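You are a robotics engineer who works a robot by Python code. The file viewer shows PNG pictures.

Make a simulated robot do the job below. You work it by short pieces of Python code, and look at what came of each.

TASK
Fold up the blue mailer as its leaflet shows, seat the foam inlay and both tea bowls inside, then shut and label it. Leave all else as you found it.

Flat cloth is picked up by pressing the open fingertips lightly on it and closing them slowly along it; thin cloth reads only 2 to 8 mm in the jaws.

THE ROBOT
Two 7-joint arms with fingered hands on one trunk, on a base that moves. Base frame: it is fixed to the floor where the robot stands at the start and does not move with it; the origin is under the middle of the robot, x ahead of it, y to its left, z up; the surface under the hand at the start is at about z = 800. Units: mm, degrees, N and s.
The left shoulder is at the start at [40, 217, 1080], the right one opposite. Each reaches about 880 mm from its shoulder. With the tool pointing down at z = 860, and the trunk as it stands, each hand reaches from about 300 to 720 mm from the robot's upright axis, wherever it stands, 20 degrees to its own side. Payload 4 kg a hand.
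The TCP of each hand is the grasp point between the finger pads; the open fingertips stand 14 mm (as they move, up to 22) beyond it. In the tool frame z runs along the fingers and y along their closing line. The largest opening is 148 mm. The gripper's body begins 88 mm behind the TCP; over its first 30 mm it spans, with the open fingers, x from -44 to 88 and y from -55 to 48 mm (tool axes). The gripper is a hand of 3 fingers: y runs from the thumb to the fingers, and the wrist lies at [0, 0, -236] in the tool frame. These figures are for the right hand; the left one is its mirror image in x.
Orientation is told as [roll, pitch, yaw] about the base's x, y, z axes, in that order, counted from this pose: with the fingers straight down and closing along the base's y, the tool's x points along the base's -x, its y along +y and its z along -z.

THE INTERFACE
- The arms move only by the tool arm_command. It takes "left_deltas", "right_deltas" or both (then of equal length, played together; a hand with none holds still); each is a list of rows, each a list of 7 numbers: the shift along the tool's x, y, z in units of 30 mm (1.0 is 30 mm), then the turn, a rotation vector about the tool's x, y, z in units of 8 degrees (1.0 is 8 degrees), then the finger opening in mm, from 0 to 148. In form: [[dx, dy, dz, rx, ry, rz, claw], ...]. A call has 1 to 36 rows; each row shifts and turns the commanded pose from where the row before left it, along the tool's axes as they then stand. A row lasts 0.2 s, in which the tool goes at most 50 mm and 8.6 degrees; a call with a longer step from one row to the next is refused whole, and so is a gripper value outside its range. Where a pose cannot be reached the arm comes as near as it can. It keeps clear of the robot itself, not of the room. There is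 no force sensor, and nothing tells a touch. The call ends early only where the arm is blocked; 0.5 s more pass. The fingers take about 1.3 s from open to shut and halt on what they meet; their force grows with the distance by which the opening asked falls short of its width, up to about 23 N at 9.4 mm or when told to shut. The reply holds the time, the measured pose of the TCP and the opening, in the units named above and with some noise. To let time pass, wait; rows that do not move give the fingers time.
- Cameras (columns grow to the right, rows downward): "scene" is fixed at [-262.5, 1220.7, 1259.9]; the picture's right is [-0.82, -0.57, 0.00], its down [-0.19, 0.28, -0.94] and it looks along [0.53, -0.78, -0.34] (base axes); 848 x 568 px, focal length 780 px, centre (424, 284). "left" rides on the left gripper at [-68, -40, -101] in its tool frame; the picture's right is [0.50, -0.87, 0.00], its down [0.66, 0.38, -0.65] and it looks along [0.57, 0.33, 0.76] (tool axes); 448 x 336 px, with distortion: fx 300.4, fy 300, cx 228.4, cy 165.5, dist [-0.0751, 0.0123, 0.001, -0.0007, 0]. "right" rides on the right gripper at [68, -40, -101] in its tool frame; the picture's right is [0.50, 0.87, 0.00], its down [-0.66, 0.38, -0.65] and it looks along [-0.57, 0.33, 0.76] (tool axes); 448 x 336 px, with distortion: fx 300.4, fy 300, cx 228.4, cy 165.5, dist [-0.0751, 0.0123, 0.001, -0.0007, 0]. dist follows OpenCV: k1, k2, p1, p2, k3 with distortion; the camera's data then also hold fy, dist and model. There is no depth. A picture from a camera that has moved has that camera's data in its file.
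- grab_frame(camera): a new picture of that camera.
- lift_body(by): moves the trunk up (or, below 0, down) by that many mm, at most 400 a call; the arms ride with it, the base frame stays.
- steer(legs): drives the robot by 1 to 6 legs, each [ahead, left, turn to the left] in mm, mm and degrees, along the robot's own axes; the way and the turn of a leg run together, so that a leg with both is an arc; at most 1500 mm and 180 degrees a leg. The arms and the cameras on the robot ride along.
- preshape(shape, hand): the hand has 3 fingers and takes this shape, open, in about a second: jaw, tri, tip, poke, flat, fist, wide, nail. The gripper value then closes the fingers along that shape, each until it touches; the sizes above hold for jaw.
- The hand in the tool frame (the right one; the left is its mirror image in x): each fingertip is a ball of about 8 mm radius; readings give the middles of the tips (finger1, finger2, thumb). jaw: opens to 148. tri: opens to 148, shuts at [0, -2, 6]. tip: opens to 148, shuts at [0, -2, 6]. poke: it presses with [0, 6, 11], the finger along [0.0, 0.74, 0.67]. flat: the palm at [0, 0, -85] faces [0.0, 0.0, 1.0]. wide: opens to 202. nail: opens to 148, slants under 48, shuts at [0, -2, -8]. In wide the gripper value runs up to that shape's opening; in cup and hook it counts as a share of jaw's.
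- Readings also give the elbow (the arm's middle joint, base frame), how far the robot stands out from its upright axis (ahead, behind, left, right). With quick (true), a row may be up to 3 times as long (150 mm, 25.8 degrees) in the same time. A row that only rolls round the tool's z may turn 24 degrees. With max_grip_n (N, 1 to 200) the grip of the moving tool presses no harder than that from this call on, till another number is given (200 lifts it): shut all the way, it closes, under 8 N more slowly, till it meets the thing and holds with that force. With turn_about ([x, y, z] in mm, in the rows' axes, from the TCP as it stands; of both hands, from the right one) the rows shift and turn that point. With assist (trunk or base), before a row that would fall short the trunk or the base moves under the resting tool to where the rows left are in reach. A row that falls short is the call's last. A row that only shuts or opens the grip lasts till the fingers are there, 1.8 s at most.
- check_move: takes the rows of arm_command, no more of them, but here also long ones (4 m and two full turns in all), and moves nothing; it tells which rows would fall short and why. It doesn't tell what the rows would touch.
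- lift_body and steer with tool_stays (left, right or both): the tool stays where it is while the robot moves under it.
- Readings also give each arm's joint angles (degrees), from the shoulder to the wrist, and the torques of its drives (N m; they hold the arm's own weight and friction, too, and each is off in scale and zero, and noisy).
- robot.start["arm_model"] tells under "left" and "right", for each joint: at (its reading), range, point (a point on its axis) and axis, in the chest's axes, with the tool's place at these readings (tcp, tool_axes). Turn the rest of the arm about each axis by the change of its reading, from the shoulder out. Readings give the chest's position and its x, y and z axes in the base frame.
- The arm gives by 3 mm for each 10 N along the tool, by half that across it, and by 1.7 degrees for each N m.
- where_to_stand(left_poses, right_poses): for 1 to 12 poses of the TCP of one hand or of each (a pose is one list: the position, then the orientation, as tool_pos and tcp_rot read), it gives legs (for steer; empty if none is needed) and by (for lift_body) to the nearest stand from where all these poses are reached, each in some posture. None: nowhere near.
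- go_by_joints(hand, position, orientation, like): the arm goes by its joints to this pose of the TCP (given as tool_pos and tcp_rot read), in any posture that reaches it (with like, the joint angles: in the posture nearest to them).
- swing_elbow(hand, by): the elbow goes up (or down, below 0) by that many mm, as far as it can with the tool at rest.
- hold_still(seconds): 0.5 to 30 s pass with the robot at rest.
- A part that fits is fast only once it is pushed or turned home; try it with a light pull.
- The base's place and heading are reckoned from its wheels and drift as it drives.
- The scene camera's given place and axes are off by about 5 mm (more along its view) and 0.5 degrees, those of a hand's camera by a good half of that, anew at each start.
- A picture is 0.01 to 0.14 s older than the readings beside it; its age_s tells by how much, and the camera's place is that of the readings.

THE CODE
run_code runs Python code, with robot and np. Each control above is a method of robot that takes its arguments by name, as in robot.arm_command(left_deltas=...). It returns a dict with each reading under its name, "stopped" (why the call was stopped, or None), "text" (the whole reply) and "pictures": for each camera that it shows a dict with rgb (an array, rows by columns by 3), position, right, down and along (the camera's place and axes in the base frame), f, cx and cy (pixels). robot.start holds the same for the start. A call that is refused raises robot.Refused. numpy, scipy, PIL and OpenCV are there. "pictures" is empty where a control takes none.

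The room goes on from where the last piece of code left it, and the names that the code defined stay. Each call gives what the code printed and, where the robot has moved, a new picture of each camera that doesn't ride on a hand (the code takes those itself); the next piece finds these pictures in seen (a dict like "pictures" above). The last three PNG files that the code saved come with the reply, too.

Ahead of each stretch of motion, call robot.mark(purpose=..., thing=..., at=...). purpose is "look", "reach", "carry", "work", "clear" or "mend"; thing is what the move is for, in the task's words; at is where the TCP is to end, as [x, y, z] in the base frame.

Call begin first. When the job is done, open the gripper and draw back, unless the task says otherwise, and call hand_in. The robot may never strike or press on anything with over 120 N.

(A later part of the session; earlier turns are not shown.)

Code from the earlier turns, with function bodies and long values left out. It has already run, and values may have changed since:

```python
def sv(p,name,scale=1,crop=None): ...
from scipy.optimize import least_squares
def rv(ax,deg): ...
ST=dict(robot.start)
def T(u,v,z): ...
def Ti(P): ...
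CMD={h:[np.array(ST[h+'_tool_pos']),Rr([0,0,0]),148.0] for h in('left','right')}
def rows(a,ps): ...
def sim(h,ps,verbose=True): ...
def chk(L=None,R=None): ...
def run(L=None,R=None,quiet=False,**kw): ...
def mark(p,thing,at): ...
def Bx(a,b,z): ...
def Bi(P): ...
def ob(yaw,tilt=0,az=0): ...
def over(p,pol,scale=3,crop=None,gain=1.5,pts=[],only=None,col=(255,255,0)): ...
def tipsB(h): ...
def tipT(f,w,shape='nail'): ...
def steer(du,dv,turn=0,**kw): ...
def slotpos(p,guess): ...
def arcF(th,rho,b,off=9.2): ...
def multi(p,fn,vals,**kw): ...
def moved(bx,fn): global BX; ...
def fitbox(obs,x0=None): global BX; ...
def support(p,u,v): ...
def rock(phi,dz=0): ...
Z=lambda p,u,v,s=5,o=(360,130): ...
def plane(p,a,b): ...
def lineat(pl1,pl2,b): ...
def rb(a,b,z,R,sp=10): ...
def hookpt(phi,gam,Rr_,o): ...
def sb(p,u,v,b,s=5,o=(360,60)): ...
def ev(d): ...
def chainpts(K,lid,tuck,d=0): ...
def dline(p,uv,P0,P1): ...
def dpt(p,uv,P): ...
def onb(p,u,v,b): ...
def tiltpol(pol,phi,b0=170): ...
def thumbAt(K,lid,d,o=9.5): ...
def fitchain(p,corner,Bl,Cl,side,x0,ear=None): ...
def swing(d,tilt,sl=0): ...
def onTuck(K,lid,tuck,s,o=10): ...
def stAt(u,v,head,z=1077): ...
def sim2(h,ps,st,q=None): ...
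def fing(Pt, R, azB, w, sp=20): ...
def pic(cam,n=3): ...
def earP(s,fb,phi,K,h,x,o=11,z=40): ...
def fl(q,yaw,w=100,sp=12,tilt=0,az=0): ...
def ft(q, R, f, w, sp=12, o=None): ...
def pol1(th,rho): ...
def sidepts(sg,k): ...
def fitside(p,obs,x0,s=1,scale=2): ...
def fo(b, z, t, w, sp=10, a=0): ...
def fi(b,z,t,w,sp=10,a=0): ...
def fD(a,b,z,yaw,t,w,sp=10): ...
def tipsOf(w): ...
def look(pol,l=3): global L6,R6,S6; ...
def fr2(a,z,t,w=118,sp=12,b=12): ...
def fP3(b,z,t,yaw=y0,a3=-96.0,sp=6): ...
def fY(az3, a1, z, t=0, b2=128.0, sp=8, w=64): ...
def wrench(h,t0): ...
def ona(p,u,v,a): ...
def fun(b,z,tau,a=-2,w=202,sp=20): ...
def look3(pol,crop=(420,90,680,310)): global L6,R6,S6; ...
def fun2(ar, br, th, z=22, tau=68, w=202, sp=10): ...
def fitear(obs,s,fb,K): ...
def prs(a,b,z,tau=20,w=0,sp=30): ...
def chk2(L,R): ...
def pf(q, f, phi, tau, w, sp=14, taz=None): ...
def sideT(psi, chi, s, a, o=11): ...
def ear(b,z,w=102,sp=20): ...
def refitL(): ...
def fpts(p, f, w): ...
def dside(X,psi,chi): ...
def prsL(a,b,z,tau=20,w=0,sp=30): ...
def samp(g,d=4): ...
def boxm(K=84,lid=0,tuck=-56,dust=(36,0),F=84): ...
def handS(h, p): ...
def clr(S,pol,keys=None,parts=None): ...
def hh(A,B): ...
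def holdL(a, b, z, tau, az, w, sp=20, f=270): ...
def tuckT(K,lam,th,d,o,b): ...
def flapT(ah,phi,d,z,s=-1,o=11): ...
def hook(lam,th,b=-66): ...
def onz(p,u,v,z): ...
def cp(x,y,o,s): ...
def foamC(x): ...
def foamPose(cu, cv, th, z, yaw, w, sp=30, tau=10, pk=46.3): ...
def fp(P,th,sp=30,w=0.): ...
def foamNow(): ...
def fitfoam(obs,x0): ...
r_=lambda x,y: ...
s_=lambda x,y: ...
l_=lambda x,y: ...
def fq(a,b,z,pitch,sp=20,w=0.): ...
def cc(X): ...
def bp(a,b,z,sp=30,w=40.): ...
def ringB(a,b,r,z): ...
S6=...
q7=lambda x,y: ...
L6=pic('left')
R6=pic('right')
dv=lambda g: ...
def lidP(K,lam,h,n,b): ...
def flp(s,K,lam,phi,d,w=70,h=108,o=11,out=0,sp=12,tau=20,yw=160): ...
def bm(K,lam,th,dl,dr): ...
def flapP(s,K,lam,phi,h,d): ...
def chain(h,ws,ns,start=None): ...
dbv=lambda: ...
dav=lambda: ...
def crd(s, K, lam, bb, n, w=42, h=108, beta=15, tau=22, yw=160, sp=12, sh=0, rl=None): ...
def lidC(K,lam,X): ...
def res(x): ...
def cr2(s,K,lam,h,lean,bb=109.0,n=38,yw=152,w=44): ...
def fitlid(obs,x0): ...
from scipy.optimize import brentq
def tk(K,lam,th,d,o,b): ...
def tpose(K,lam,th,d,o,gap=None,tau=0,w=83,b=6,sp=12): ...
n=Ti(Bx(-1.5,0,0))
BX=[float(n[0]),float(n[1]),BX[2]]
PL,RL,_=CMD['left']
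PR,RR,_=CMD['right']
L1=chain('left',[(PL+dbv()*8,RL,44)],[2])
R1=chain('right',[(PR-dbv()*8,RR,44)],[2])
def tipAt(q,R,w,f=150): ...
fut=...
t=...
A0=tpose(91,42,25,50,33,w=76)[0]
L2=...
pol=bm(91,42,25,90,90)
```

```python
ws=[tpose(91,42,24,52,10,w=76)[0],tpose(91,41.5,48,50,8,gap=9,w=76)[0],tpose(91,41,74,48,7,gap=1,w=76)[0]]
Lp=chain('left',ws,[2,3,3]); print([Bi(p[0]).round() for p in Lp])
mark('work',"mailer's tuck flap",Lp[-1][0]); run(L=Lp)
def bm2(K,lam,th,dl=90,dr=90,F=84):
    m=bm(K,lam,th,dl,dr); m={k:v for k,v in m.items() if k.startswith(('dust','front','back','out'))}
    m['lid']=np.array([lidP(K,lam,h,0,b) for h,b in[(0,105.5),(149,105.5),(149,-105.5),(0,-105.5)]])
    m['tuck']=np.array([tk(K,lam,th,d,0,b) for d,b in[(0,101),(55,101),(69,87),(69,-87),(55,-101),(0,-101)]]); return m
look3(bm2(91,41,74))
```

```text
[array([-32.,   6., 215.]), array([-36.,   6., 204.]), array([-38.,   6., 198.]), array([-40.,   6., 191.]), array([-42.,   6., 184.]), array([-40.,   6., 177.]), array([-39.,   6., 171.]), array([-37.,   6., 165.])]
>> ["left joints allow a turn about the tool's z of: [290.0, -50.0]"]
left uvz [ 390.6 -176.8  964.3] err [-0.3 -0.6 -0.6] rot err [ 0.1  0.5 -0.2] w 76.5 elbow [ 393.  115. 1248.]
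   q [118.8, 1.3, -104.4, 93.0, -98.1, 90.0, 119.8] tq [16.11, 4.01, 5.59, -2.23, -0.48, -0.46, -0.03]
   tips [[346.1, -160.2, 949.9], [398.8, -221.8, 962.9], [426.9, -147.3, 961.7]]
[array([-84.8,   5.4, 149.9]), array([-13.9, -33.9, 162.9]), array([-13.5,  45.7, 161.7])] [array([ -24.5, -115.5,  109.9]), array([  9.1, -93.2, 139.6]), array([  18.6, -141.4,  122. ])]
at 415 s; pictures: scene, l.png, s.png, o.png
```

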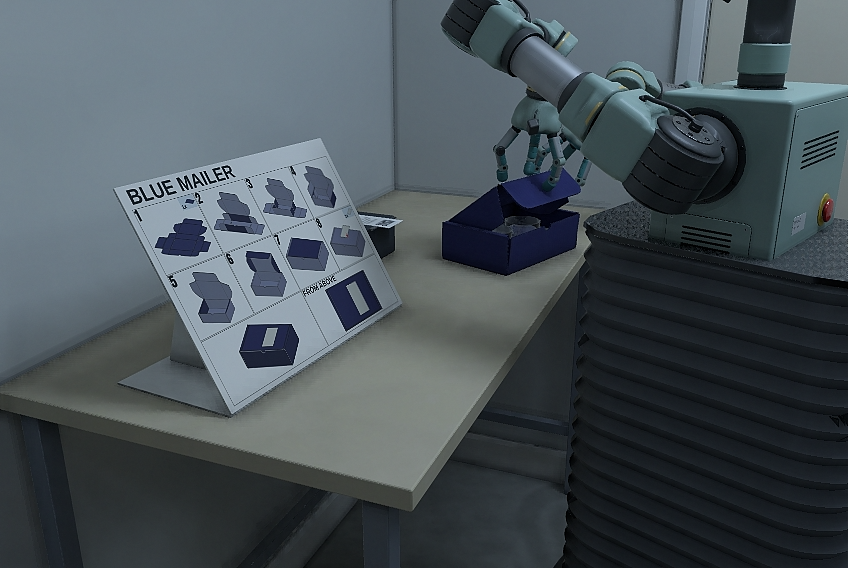

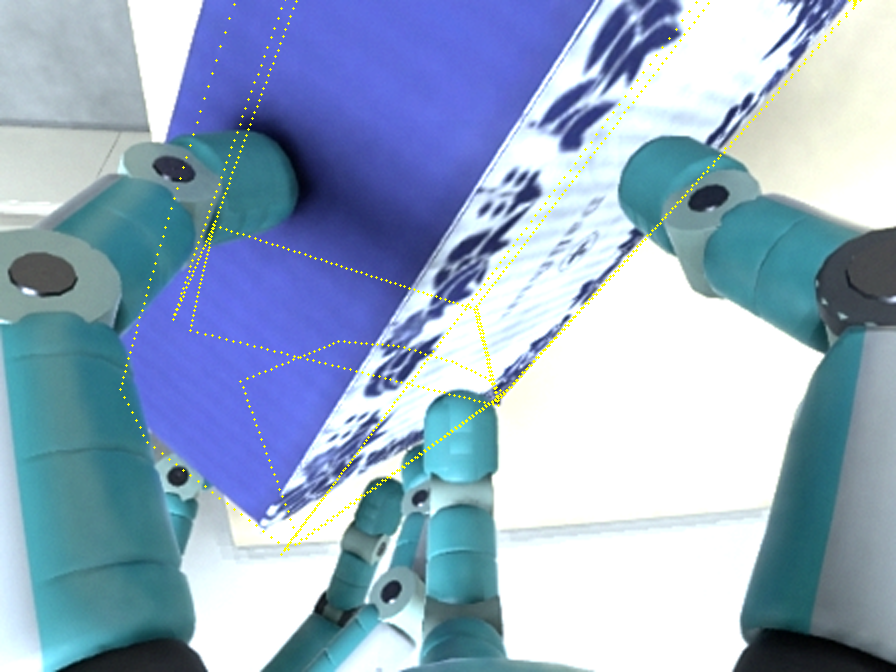

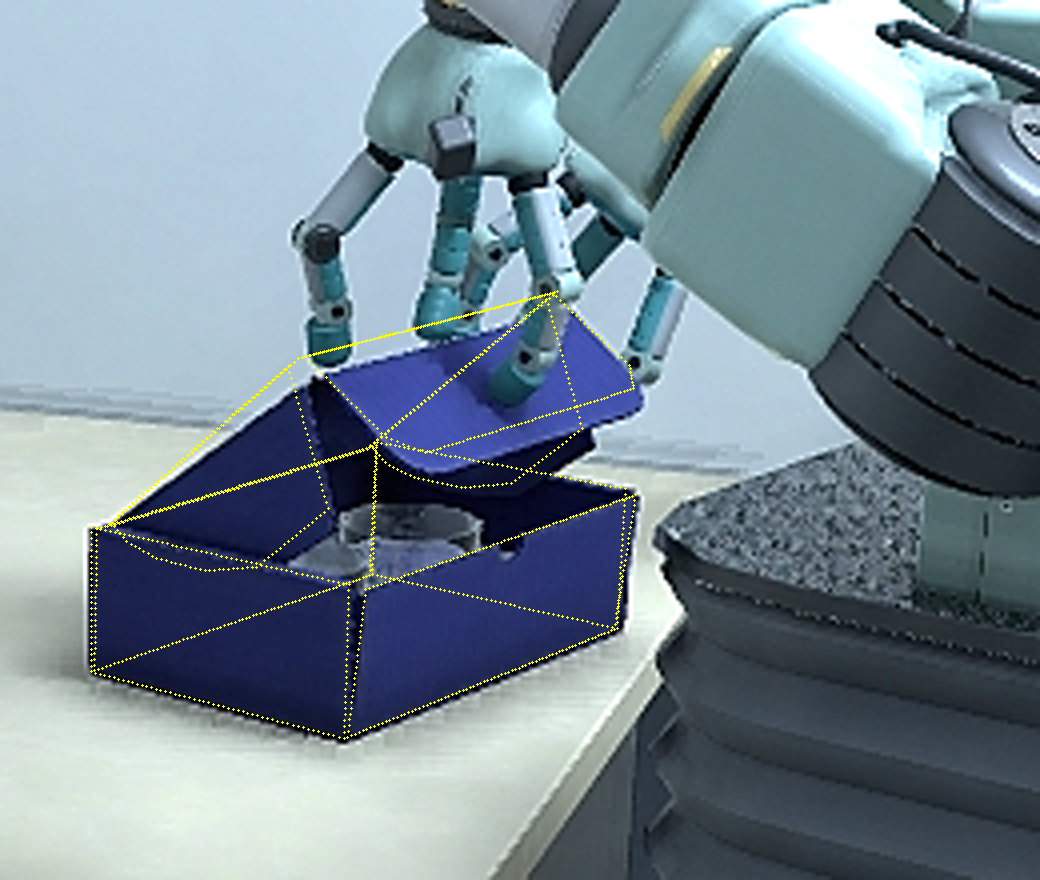

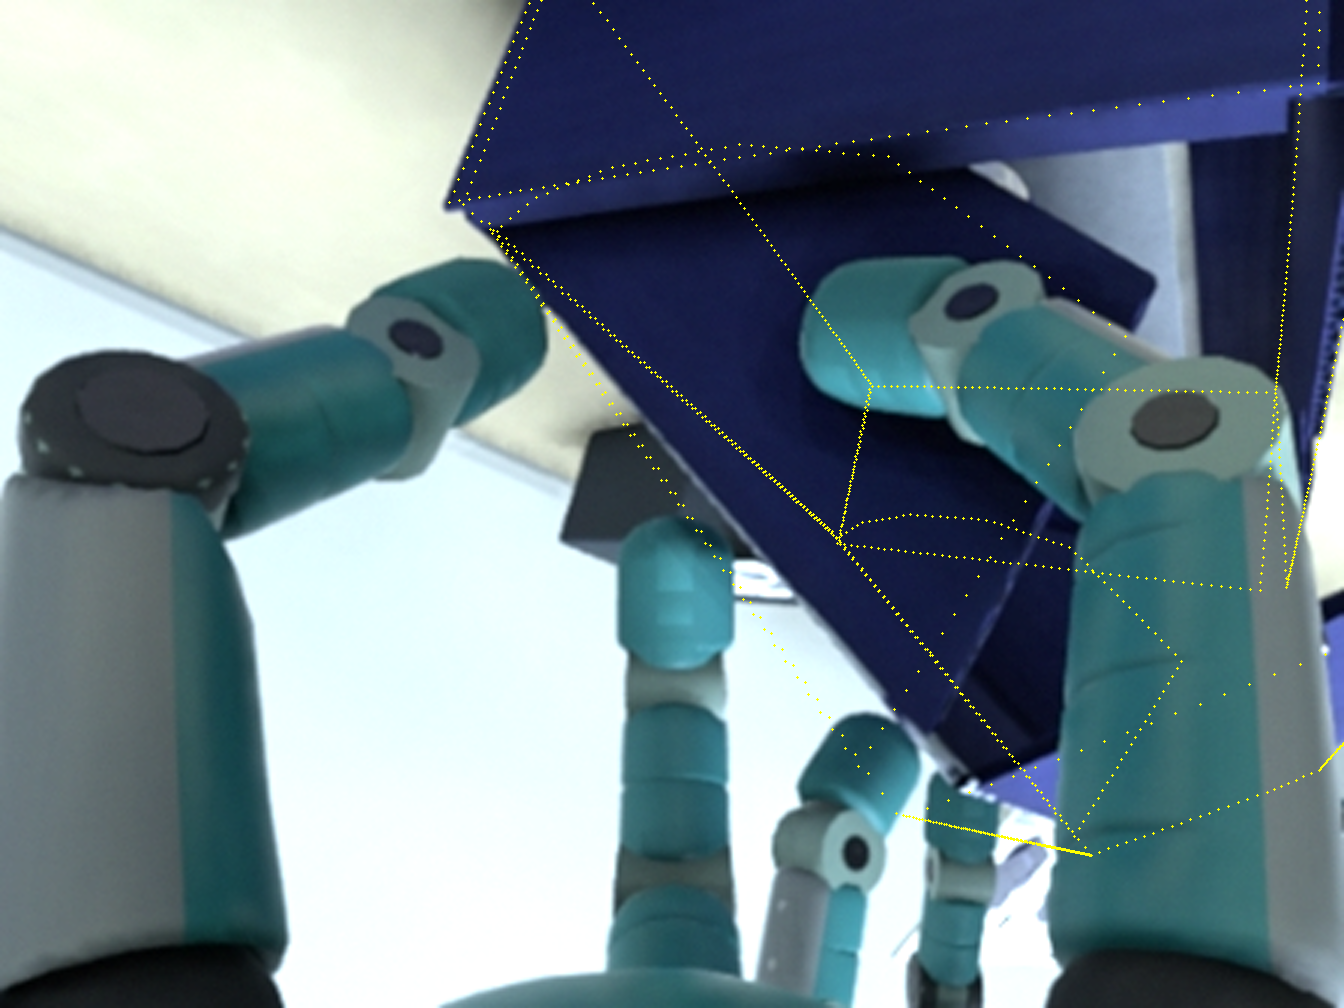

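```python
def fittk(obs,x0):
    def res(x):
        r=[]
        for p,uv,d,b in obs:
            r+=dpt(p,uv,Bx(*(lidP(x[0],x[1],-d,0,b) if d<=0 else tk(x[0],x[1],x[2],d,0,b))))
        return r
    o=least_squares(res,x0); print('K,lam,th',o.x.round(1),o.fun.round(1)); return o.x
x=fittk([(S6,s_(318,377),-149,105.5),(R6,r_(965,778),-149,-105.5),(L6,l_(264,524),-149,-105.5),(R6,r_(490,228),0,-105.5),(S6,s_(644,398),55,-101),(S6,s_(398,458),55,101),(S6,s_(445,473),69,87)],[91,35,66])
def tkC(K,lam,th,X):
    q=lidP(K,lam,149,0,0); d=np.array([X[0]-q[0],X[2]-q[2]]); return np.array([d@dv(lam-th),d@dv(lam-th+90)]).round(1)
print(tkC(*x,Bi(tipsB('left')[0])),lidC(*x[:2],Bi(tipsB('left')[1])))
sv(over(S6,bm2(*x),scale=8,gain=2.5,crop=(436,150,596,280)),'s.png')
PR,RR,_=CMD['right']
bs=(Bx(90+31.5,0,52),ob(90),110.)
R2=chain('right',[(PR-dbv()*14+dav()*22+[0,0,8],rv(dbv(),6)@RR,60),(Bx(95,-125,135),ob(55,10,80),90),(Bx(138,-50,95),ob(80,3,80),110),(Bx(134,0,56),ob(90),110),bs],[2,4,4,2,2])
m=bm2(*x); print([min(clr(handS('right',p),m,keys=('lid','tuck','dust','out','back')).values())[0] for p in R2]); print([hh(handS('left',CMD['left']),handS('right',p))[0] for p in R2]); chk(R=R2)
```

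```text
K,lam,th [92.  36.9 70.9] [-1.8  1.6  0.9 -1.9 -1.7  1.2  0.9 -0.9 -0.5 -5.2  1.2  1.5 -2.3  1.8]
[40.  11.6] [124.2 -18.9 -33.9]
[7, 14, 16, 20, 26, 35, 25, 16, 10, 15, 14, 16, 10, 3]
[39, 51, 58, 70, 83, 97, 91, 88, 90, 96, 94, 87, 81, 75]
right 14 rows; ik err 0.1 elbow v -520.0 -313.0 z 1066.0 end [ 273. -326. 1104.] q [  95.   11.  -99.   56. -114.  104.   13.]
   every row is in reach
at 415 s; pictures: scene, s.png
```

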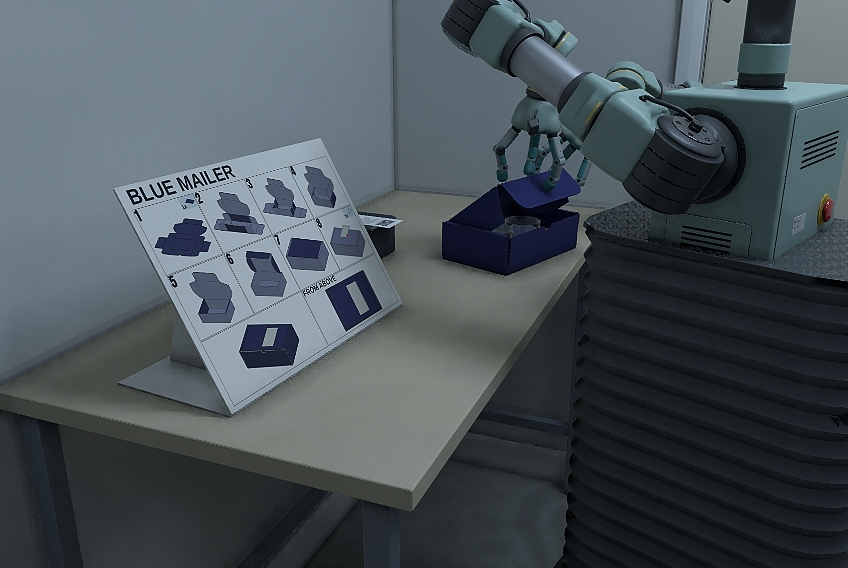

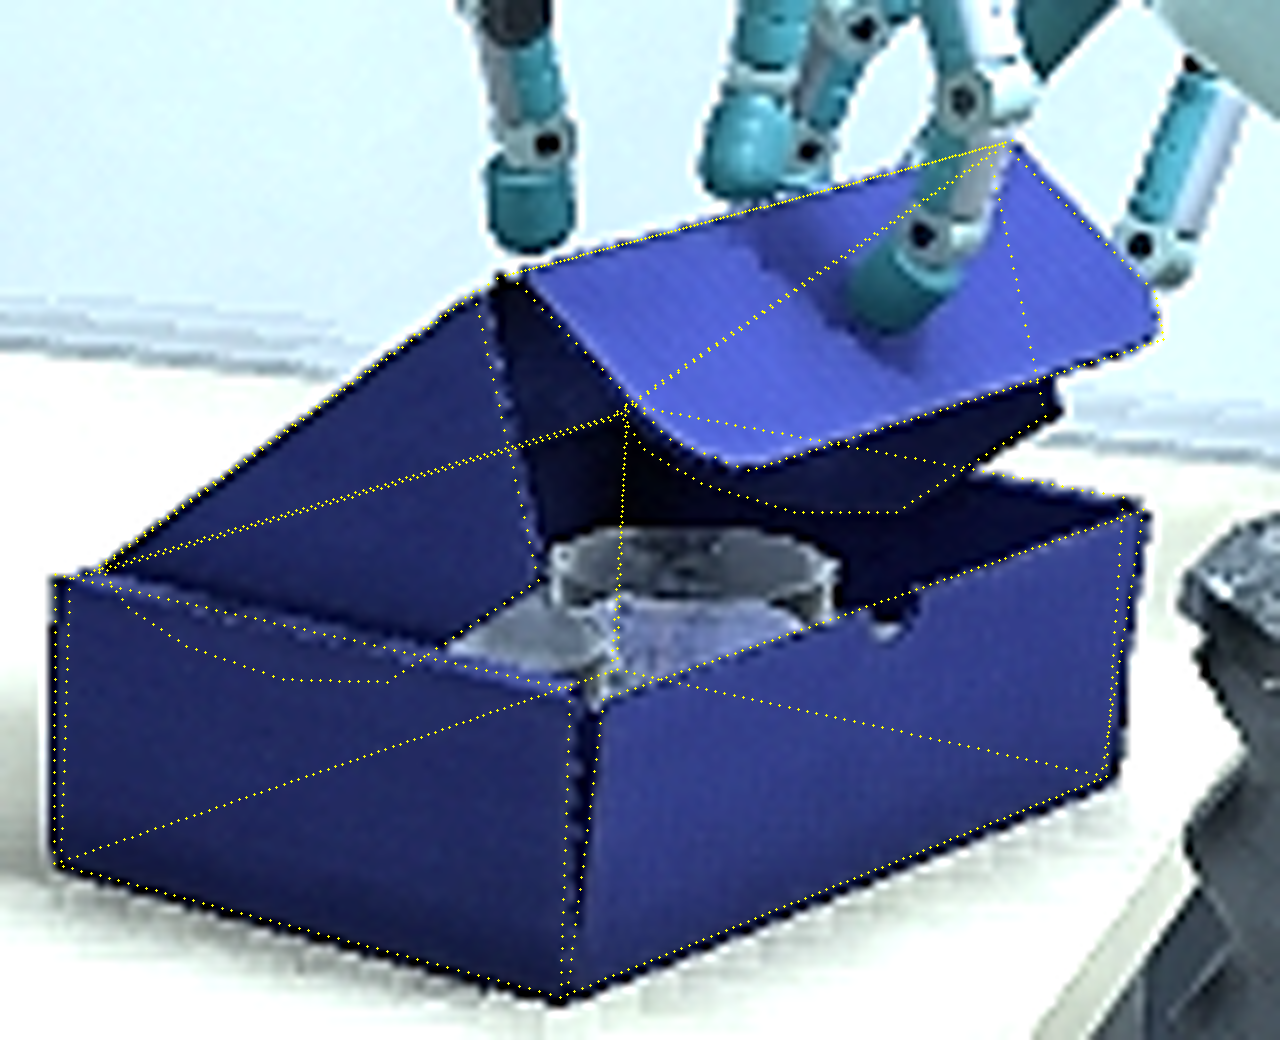

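```python
mark('reach',"mailer's back wall",R2[-1][0]); run(R=R2)
ws=[tpose(92,36,89,40.5,10.5,gap=5,w=76),tpose(92,35,106,41,9,gap=1,w=76)]; print([(w_[1],w_[2]) for w_ in ws])
Lp=chain('left',[w_[0] for w_ in ws],[3,3]); print([Bi(p[0]+p[1]@tipT(150,76,'jaw')).round() for p in Lp])
mark('work',"mailer's tuck flap",Lp[-1][0]); run(L=Lp)
look3(bm2(92,35,106)); sv(over(S6,bm2(92,35,106),scale=8,gain=2.5,crop=(436,150,596,280)),'s.png')
```

```text
>> ["right joints allow a turn about the tool's z of: [180.0, -180.0]"]
right uvz [ 540.3 -234.8  851.3] err [ 2.8  2.4 -0.7] rot err [-0.1 -0.2  0. ] w 106.2 elbow [ 273. -330. 1108.]
   q [95.0, 11.7, -99.0, 58.8, -114.3, 103.3, 14.6] tq [21.72, -0.53, 7.25, -0.07, 0.16, 0.2, -0.39]
   tips [[492.7, -274.1, 845.0], [528.7, -173.1, 845.2], [598.6, -256.0, 845.4]]
[(15.5, array([117.3, -13.7, -33.8])), (13.4, array([100.5,  -9.7, -33.8]))]
[array([-81.,   6., 145.]), array([-80.,   6., 140.]), array([-79.,   6., 135.]), array([-76.,   6., 131.]), array([-73.,   6., 127.]), array([-70.,   6., 123.])]
>> ["left joints allow a turn about the tool's z of: [140.0, -50.0]"]
left uvz [ 398.5 -178.7  940.2] err [-2.4  1.2  0.9] rot err [ 0.2  0.3 -0.1] w 76.4 elbow [ 398.  106. 1238.]
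   q [117.1, 0.7, -106.4, 95.2, -102.5, 86.9, 124.8] tq [16.52, 4.93, 5.79, -3.04, -1.0, -0.54, -0.02]
   tips [[356.7, -163.3, 923.0], [406.7, -223.9, 939.2], [434.8, -149.2, 939.1]]
[array([-73.8,   6.1, 123. ]), array([ -5.8, -33.2, 139.2]), array([ -5.5,  46.7, 139.1])] [array([ 92.7, -52.1,  44.9]), array([92.1, 57.2, 46.3]), array([185.8,   3.3,  45.6])]
at 420 s; pictures: scene, l.png, o.png, s.png
```

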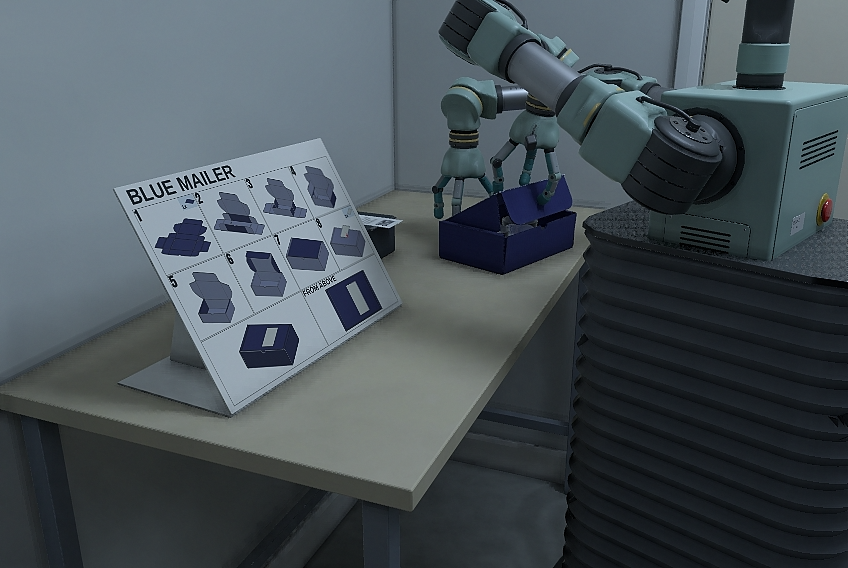

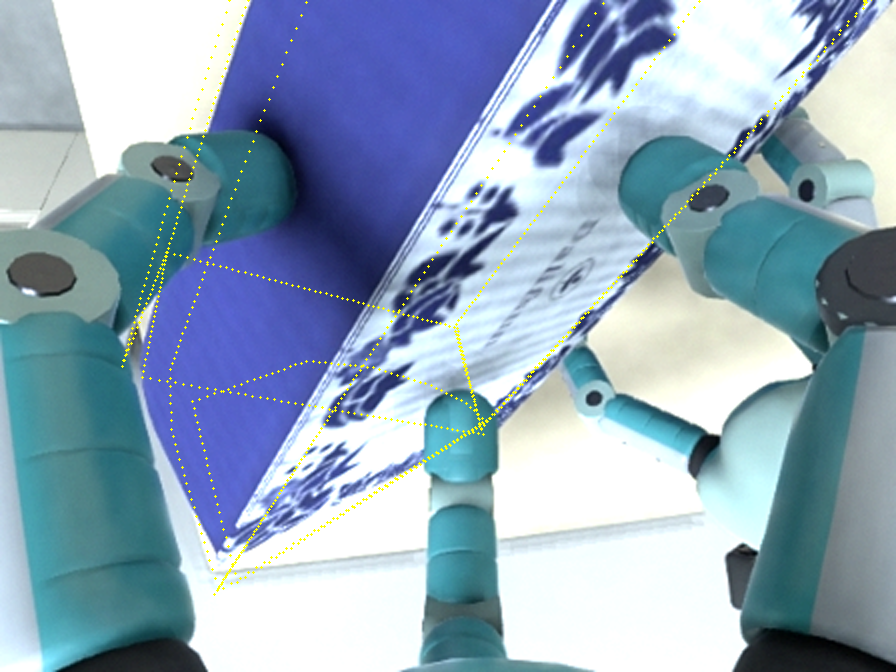

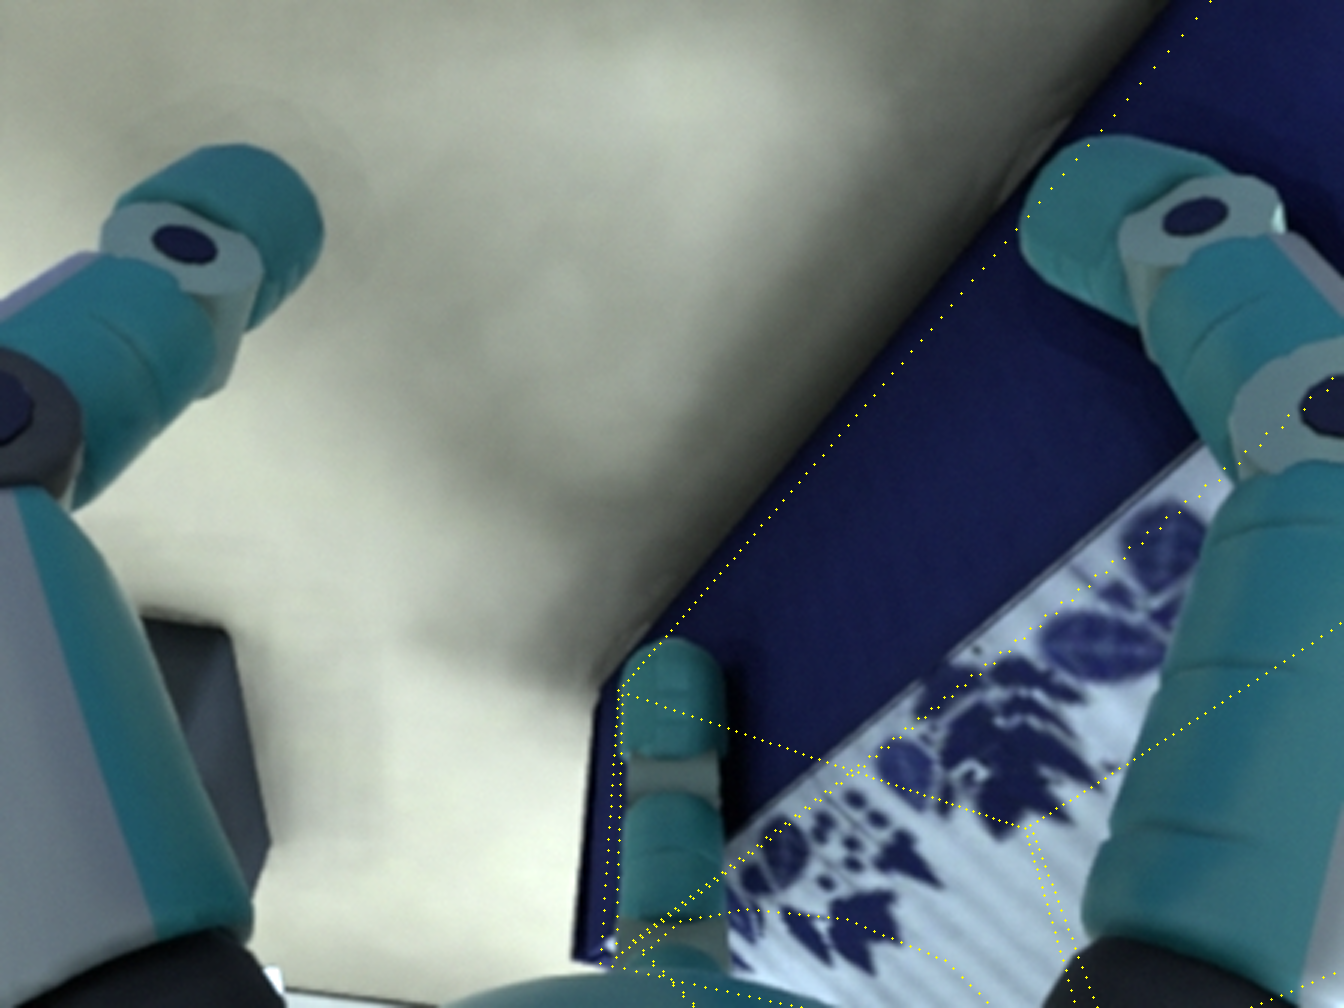

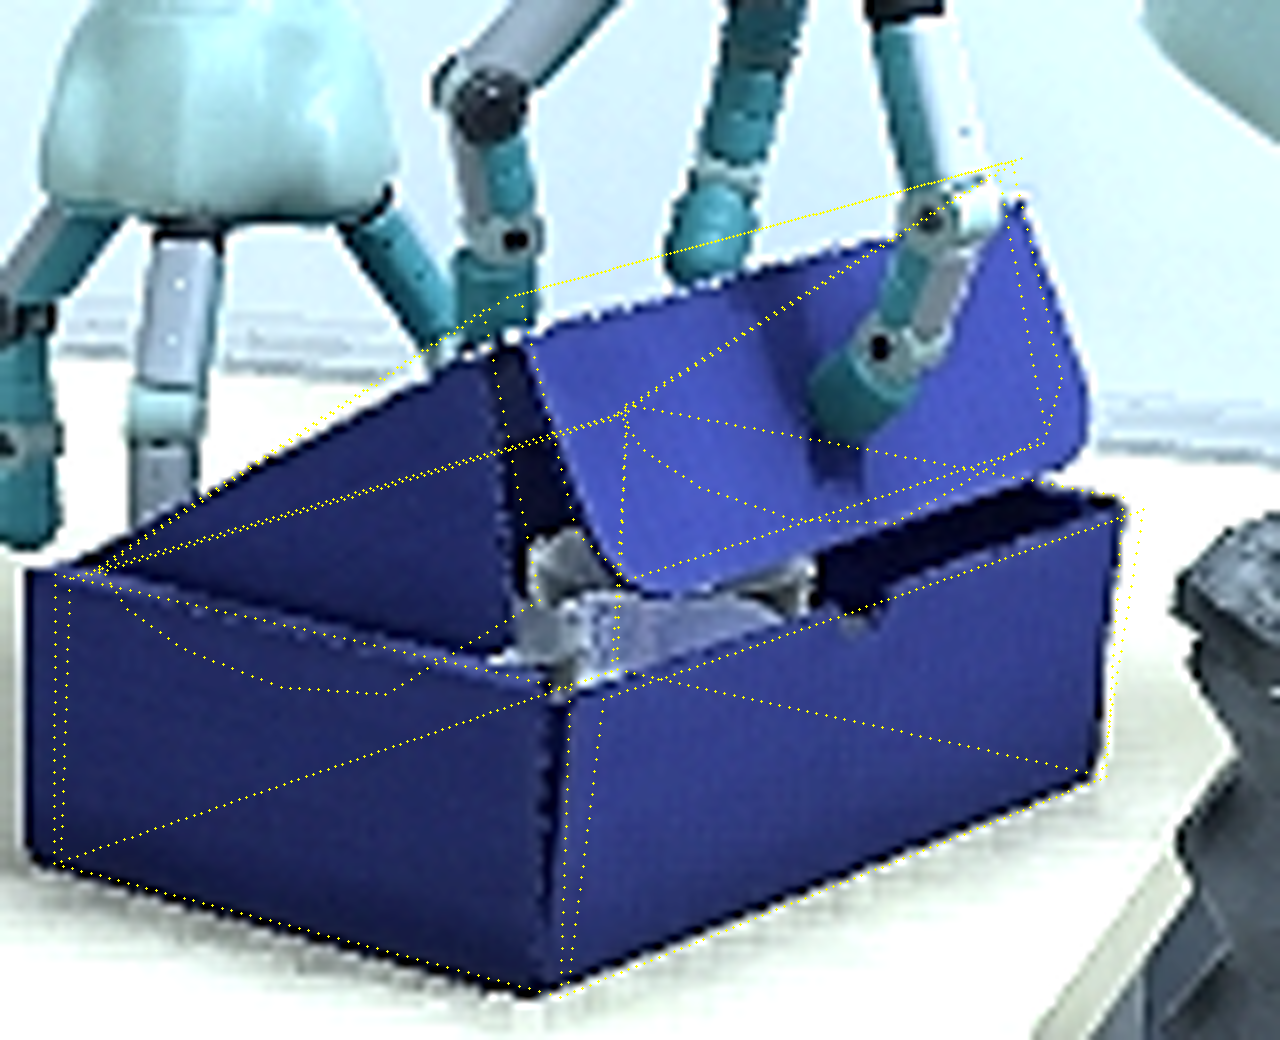

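```python
s8=lambda x,y:cp(x,y,(436,150),8)
oldBX=list(BX)
fitbox([(S6,*s8(30,857),(76.5,117,0.5)),(S6,*s8(535,995),(-76.5,117,0.5)),(S6,*s8(1098,780),(-77,-117,0.5)),(R6,*r_(597,690),(77,117,0.5))]); n=list(BX); BX=oldBX; print(Bi(T(n[0],n[1],800)).round(1))
n=Ti(Bx(5.5,0,0)); BX=[float(n[0]),float(n[1]),BX[2]]
x=fittk([(S6,s8(512,336),-149,105.5),(L6,l_(220,552),-149,-105.5),(S6,s8(1022,202),0.01,-101),(S6,s8(1088,410),55,-101),(S6,s8(600,552),55,101),(S6,s8(672,594),69,87),(S6,s8(1062,470),69,-87),(R6,r_(610,945),0,105.5)],[91,30,92])
print(tkC(*x,Bi(tipsB('left')[0])),lidC(*x[:2],Bi(tipsB('left')[1])),'edge',tk(*x,69,0,0).round(1),'tip',Bi(tipsB('left')[0]).round(1))
print(onb(S6,*s8(568,697),113.5).round(1),onb(S6,*s8(1128,512),-113.5).round(1))
sv(over(S6,bm2(*x),scale=8,gain=2.5,crop=(436,150,596,280)),'s.png')
```

```text
fit [ 429.  -194.2  -20.6] res [ 0.5  1.8  0.1  1.2 -0.7  0.6 -0.  -0.8]
[4.8 2.4 0. ]
K,lam,th [91.9 31.2 94.2] [-0.8  0.2 -0.8  4.6 -2.4 -1.1 -0.1 -0.9  0.8  2.6 -2.4  3.5  3.5 -0.
  0.2 -2. ]
[36.2 10.7] [107.3 -12.2 -33.2] edge [-84.6   0.   88.9] tip [-79.3   6.1 123. ]
[-78.7 113.5  73. ] [ -84.1 -113.5   73.1]
at 420 s; pictures: s.png
```

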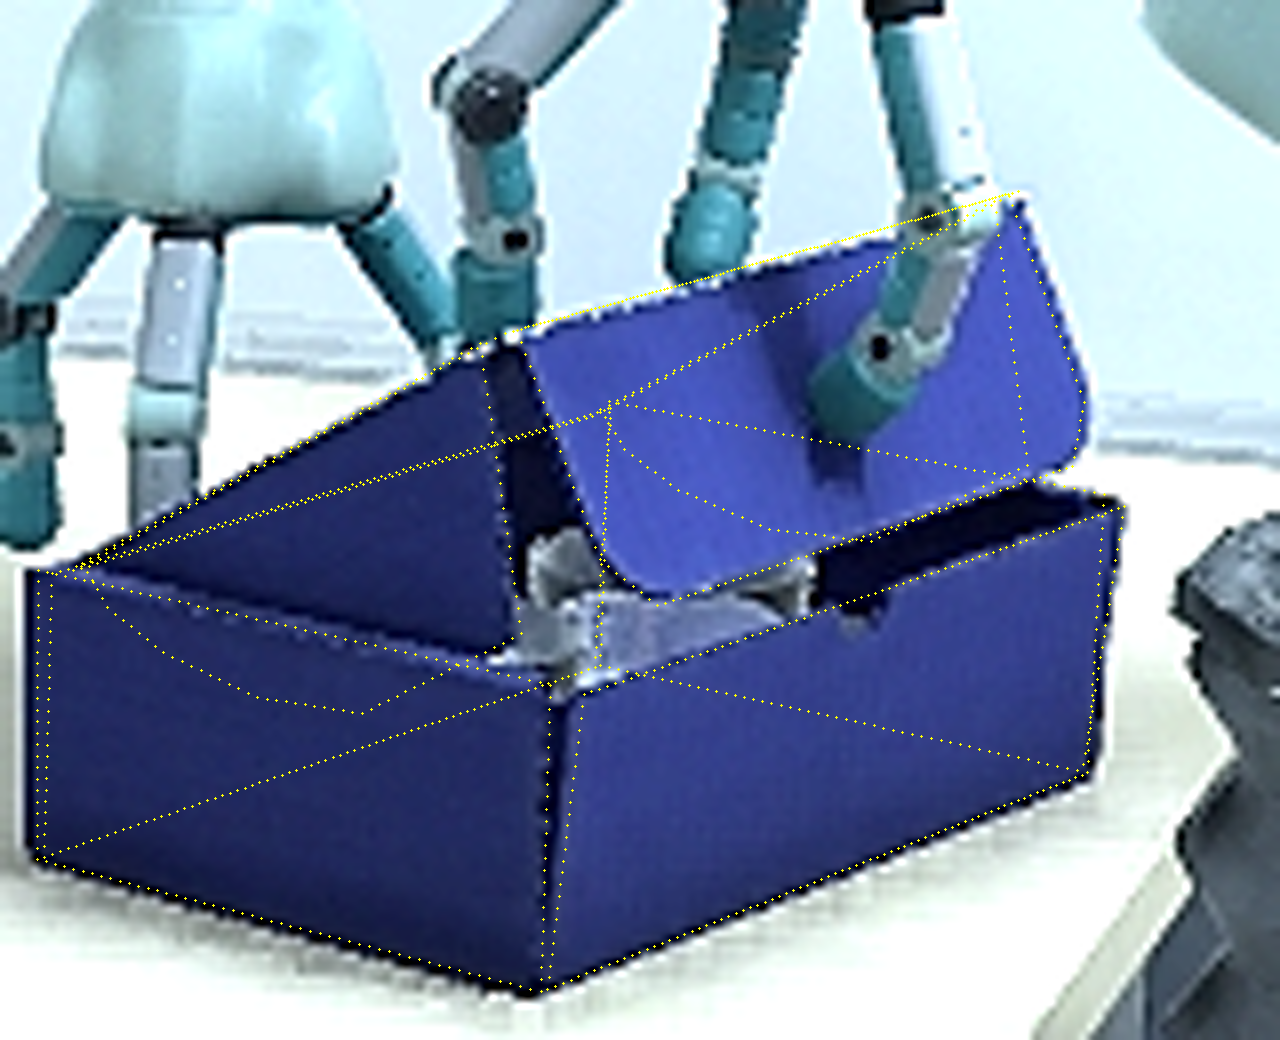

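```python
cur=tk(*x,36.2,10.7,6); Pc,Rc,_=CMD['left']; tipc=Bi(Pc+Rc@tipT(150,76,'jaw')); OFF=tipc-cur; print(OFF.round(1))
def tp2(lam,th,d,tau,o=10.5,ex=0): return pf(tk(92,lam,th,d,o,6)+OFF+[ex,0,0],150,180,tau,76,12,taz=0)
g=tp2(30.5,107,35,15,ex=1); print(Bi(g[0]+g[1]@tipT(150,76,'jaw')).round(1),tipc.round(1),lidC(92,30.5,Bi(g[0]+g[1]@tipT(30,76,'jaw'))-OFF*.6))
Lp=chain('left',[g],[3])
mark('work',"mailer's tuck flap",Lp[-1][0]); run(L=Lp)
look3(bm2(92,30.5,107)); sv(over(S6,bm2(92,30.5,107),scale=8,gain=2.5,crop=(436,150,596,280)),'s.png')
```

```text
[ 3.8  0.  -0.2]
[-68.   6. 117.] [-75.4   6.  122.8] [ 98.2 -13.9 -33.8]
>> ["left joints allow a turn about the tool's z of: [140.0, -50.0]"]
left uvz [ 406.8 -181.2  934. ] err [-0.7  1.1 -0.7] rot err [ 0.2  0.5 -0. ] w 75.0 elbow [ 397.  108. 1236.]
   q [116.6, 0.7, -107.0, 95.5, -104.2, 85.8, 126.1] tq [16.17, 4.59, 5.22, -2.69, -1.13, -0.56, 0.04]
   tips [[367.9, -167.5, 917.1], [415.1, -226.4, 933.7], [443.0, -151.6, 933.4]]
[array([-67.3,   6.2, 117.1]), array([ -2.5, -32.6, 133.7]), array([ -2.4,  47.3, 133.4])] [array([ 87.4, -53.2,  44.7]), array([88.1, 55.8, 44.8]), array([180.5,   2.2,  45.4])]
at 422 s; pictures: scene, l.png, o.png, s.png
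```

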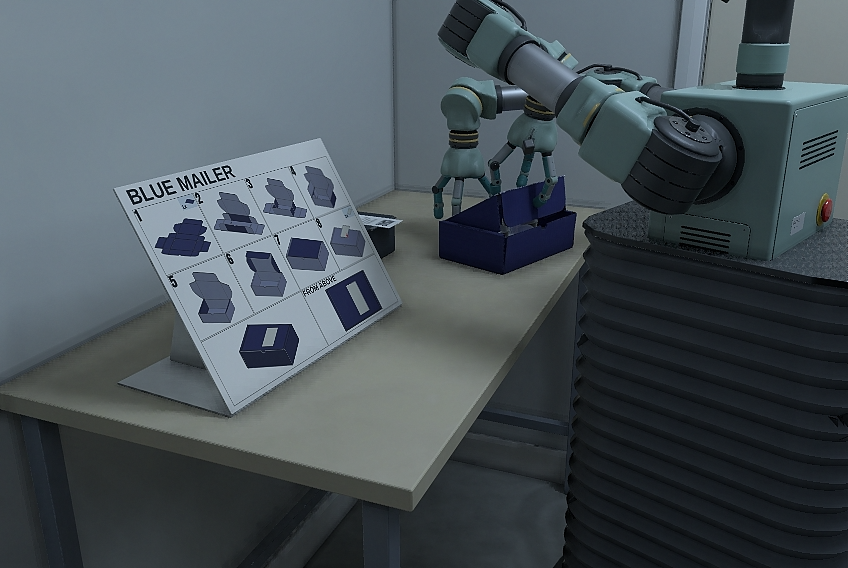

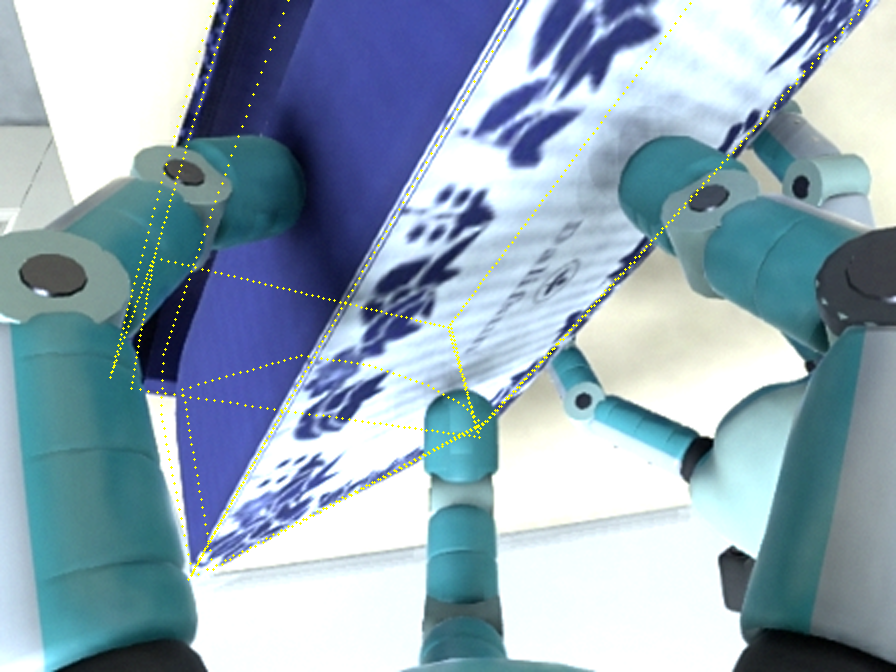

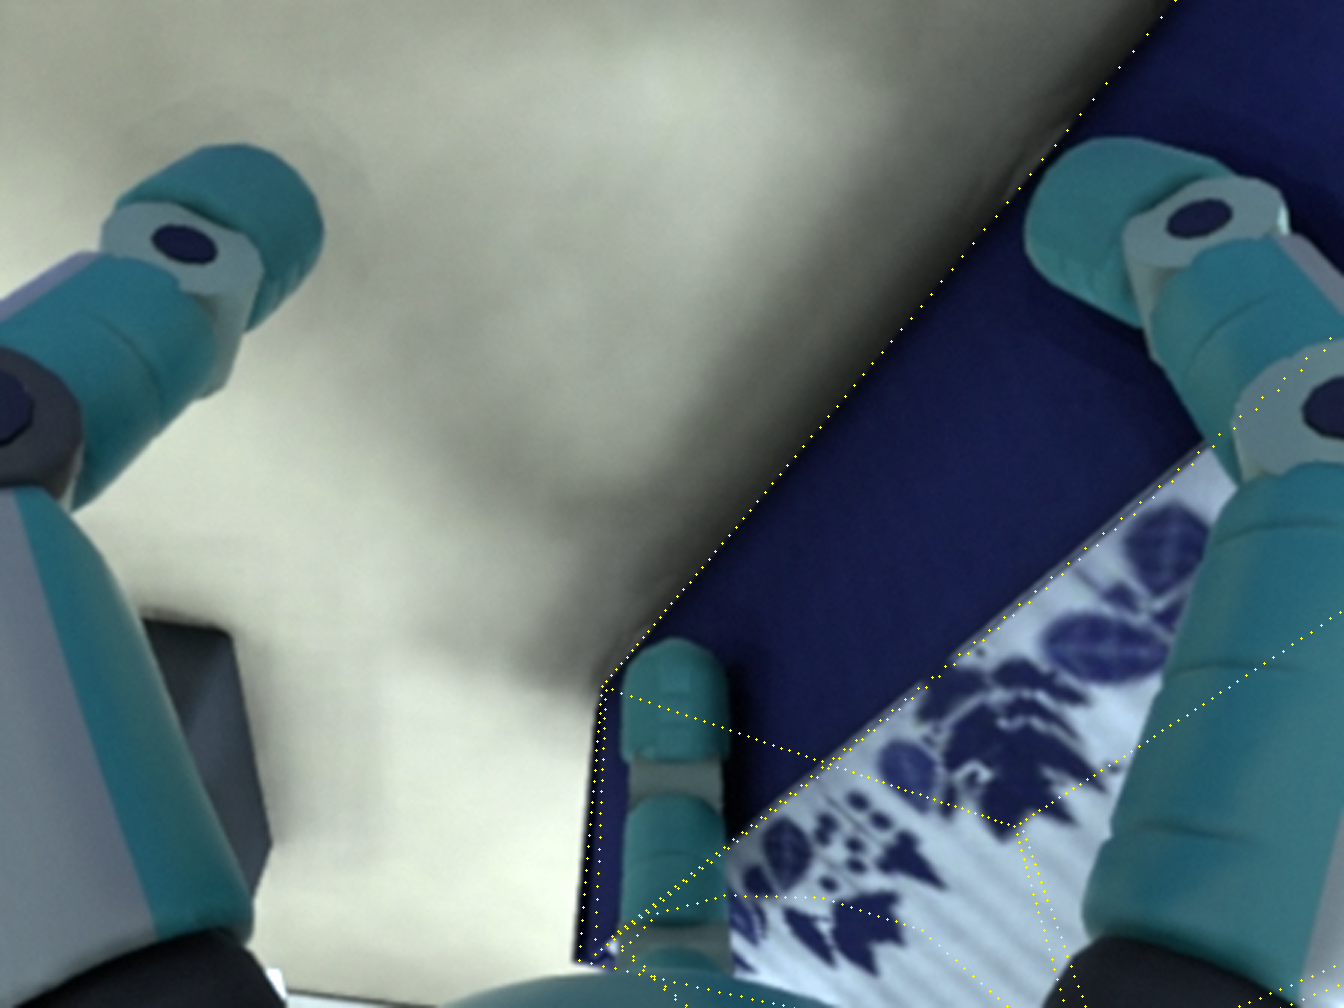

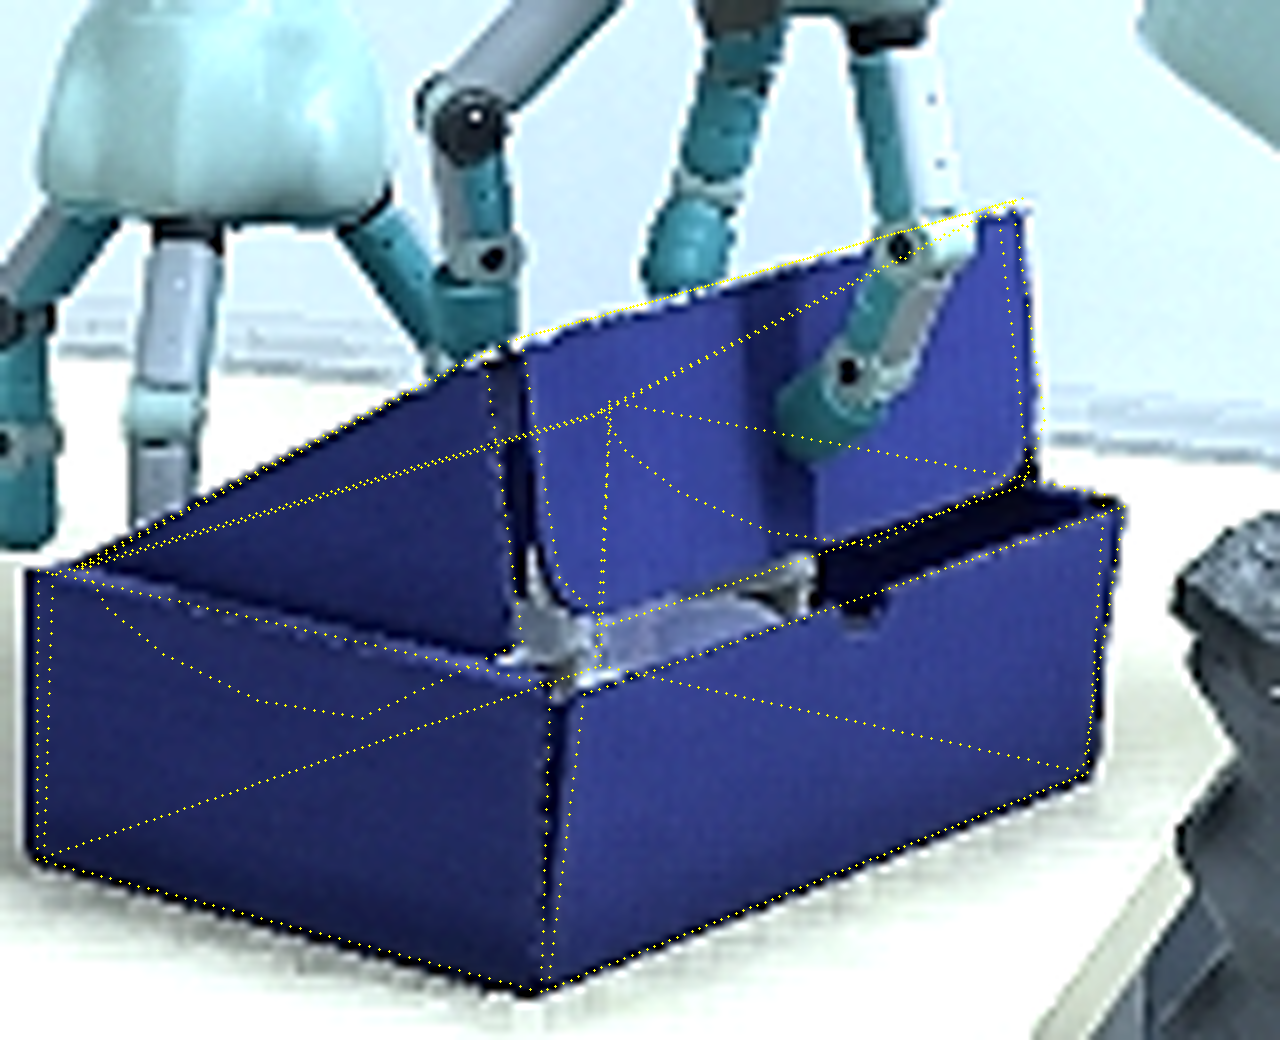

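```python
def lp(lam,tau,h=101,n=-9.3,b=6,w=76,dz=0):
    R=ob(150,tau,0); m=(tipT(30,w,'jaw')+tipT(270,w,'jaw'))/2
    return (Bx(*(lidP(92,lam,h,n,b)+[0,0,dz]))-R@m,R,float(w))
ws=[tp2(25,105,35,19,ex=-0.5),tp2(19,101,35,24,ex=-1),lp(14,12),lp(7,2),lp(0,-3),lp(0,-3,dz=-3)]
Lp=chain('left',ws,[2,2,2,2,2,1])
for p in ws: print(Bi(p[0]+p[1]@tipT(150,76,'jaw')).round(),Bi(p[0]+p[1]@tipT(30,76,'jaw')).round())
chk(L=Lp)
tl=np.array(ST['left_joint torques'])
mark('work',"mailer's lid",Lp[-1][0]); run(L=Lp); print(wrench('left',tl))
look3(bm2(92,0,88)); sv(over(S6,{},scale=8,gain=2.5,crop=(436,150,596,280)),'s.png')
```

```text
[-74.   6. 103.] [ -9. -34. 126.]
[-79.   6.  88.] [-16. -34. 116.]
[-89.   6.  92.] [-22. -34. 107.]
[-94.   6.  92.] [-25. -34.  95.]
[-96.   6.  86.] [-27. -34.  82.]
[-96.   6.  83.] [-27. -34.  79.]
left 11 rows; ik err 0.0 elbow v 93.0 104.0 z 1186.0 end [ 412.   93. 1186.] q [ 108.   -1. -108.   85.  -93.   90.  112.]
   every row is in reach
>> ["left joints allow a turn about the tool's z of: [280.0, -60.0]"]
left uvz [ 387.8 -174.3  889.3] err [ 3.5 -0.5  2.6] rot err [-0.3 -0.5  0.1] w 76.0 elbow [ 413.   98. 1193.]
   q [109.1, -0.2, -107.7, 85.9, -93.0, 89.1, 113.2] tq [14.87, 1.77, 5.35, -0.03, 0.51, 0.31, -0.05]
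   tips [[344.6, -157.8, 884.8], [394.4, -219.6, 881.9], [422.9, -144.2, 881.8]]
(array([ 7.2, -1.3,  0.4]), array([-0.64,  0.35,  0.13]))
[array([-92.5,   7.1,  84.8]), array([-24.3, -33.4,  81.9]), array([-23.9,  47.2,  81.8])] [array([ 85.1, -53.4,  45.5]), array([84.8, 57. , 45.3]), array([178.8,   2. ,  45.6])]
at 424 s; pictures: scene, l.png, o.png, s.png
```

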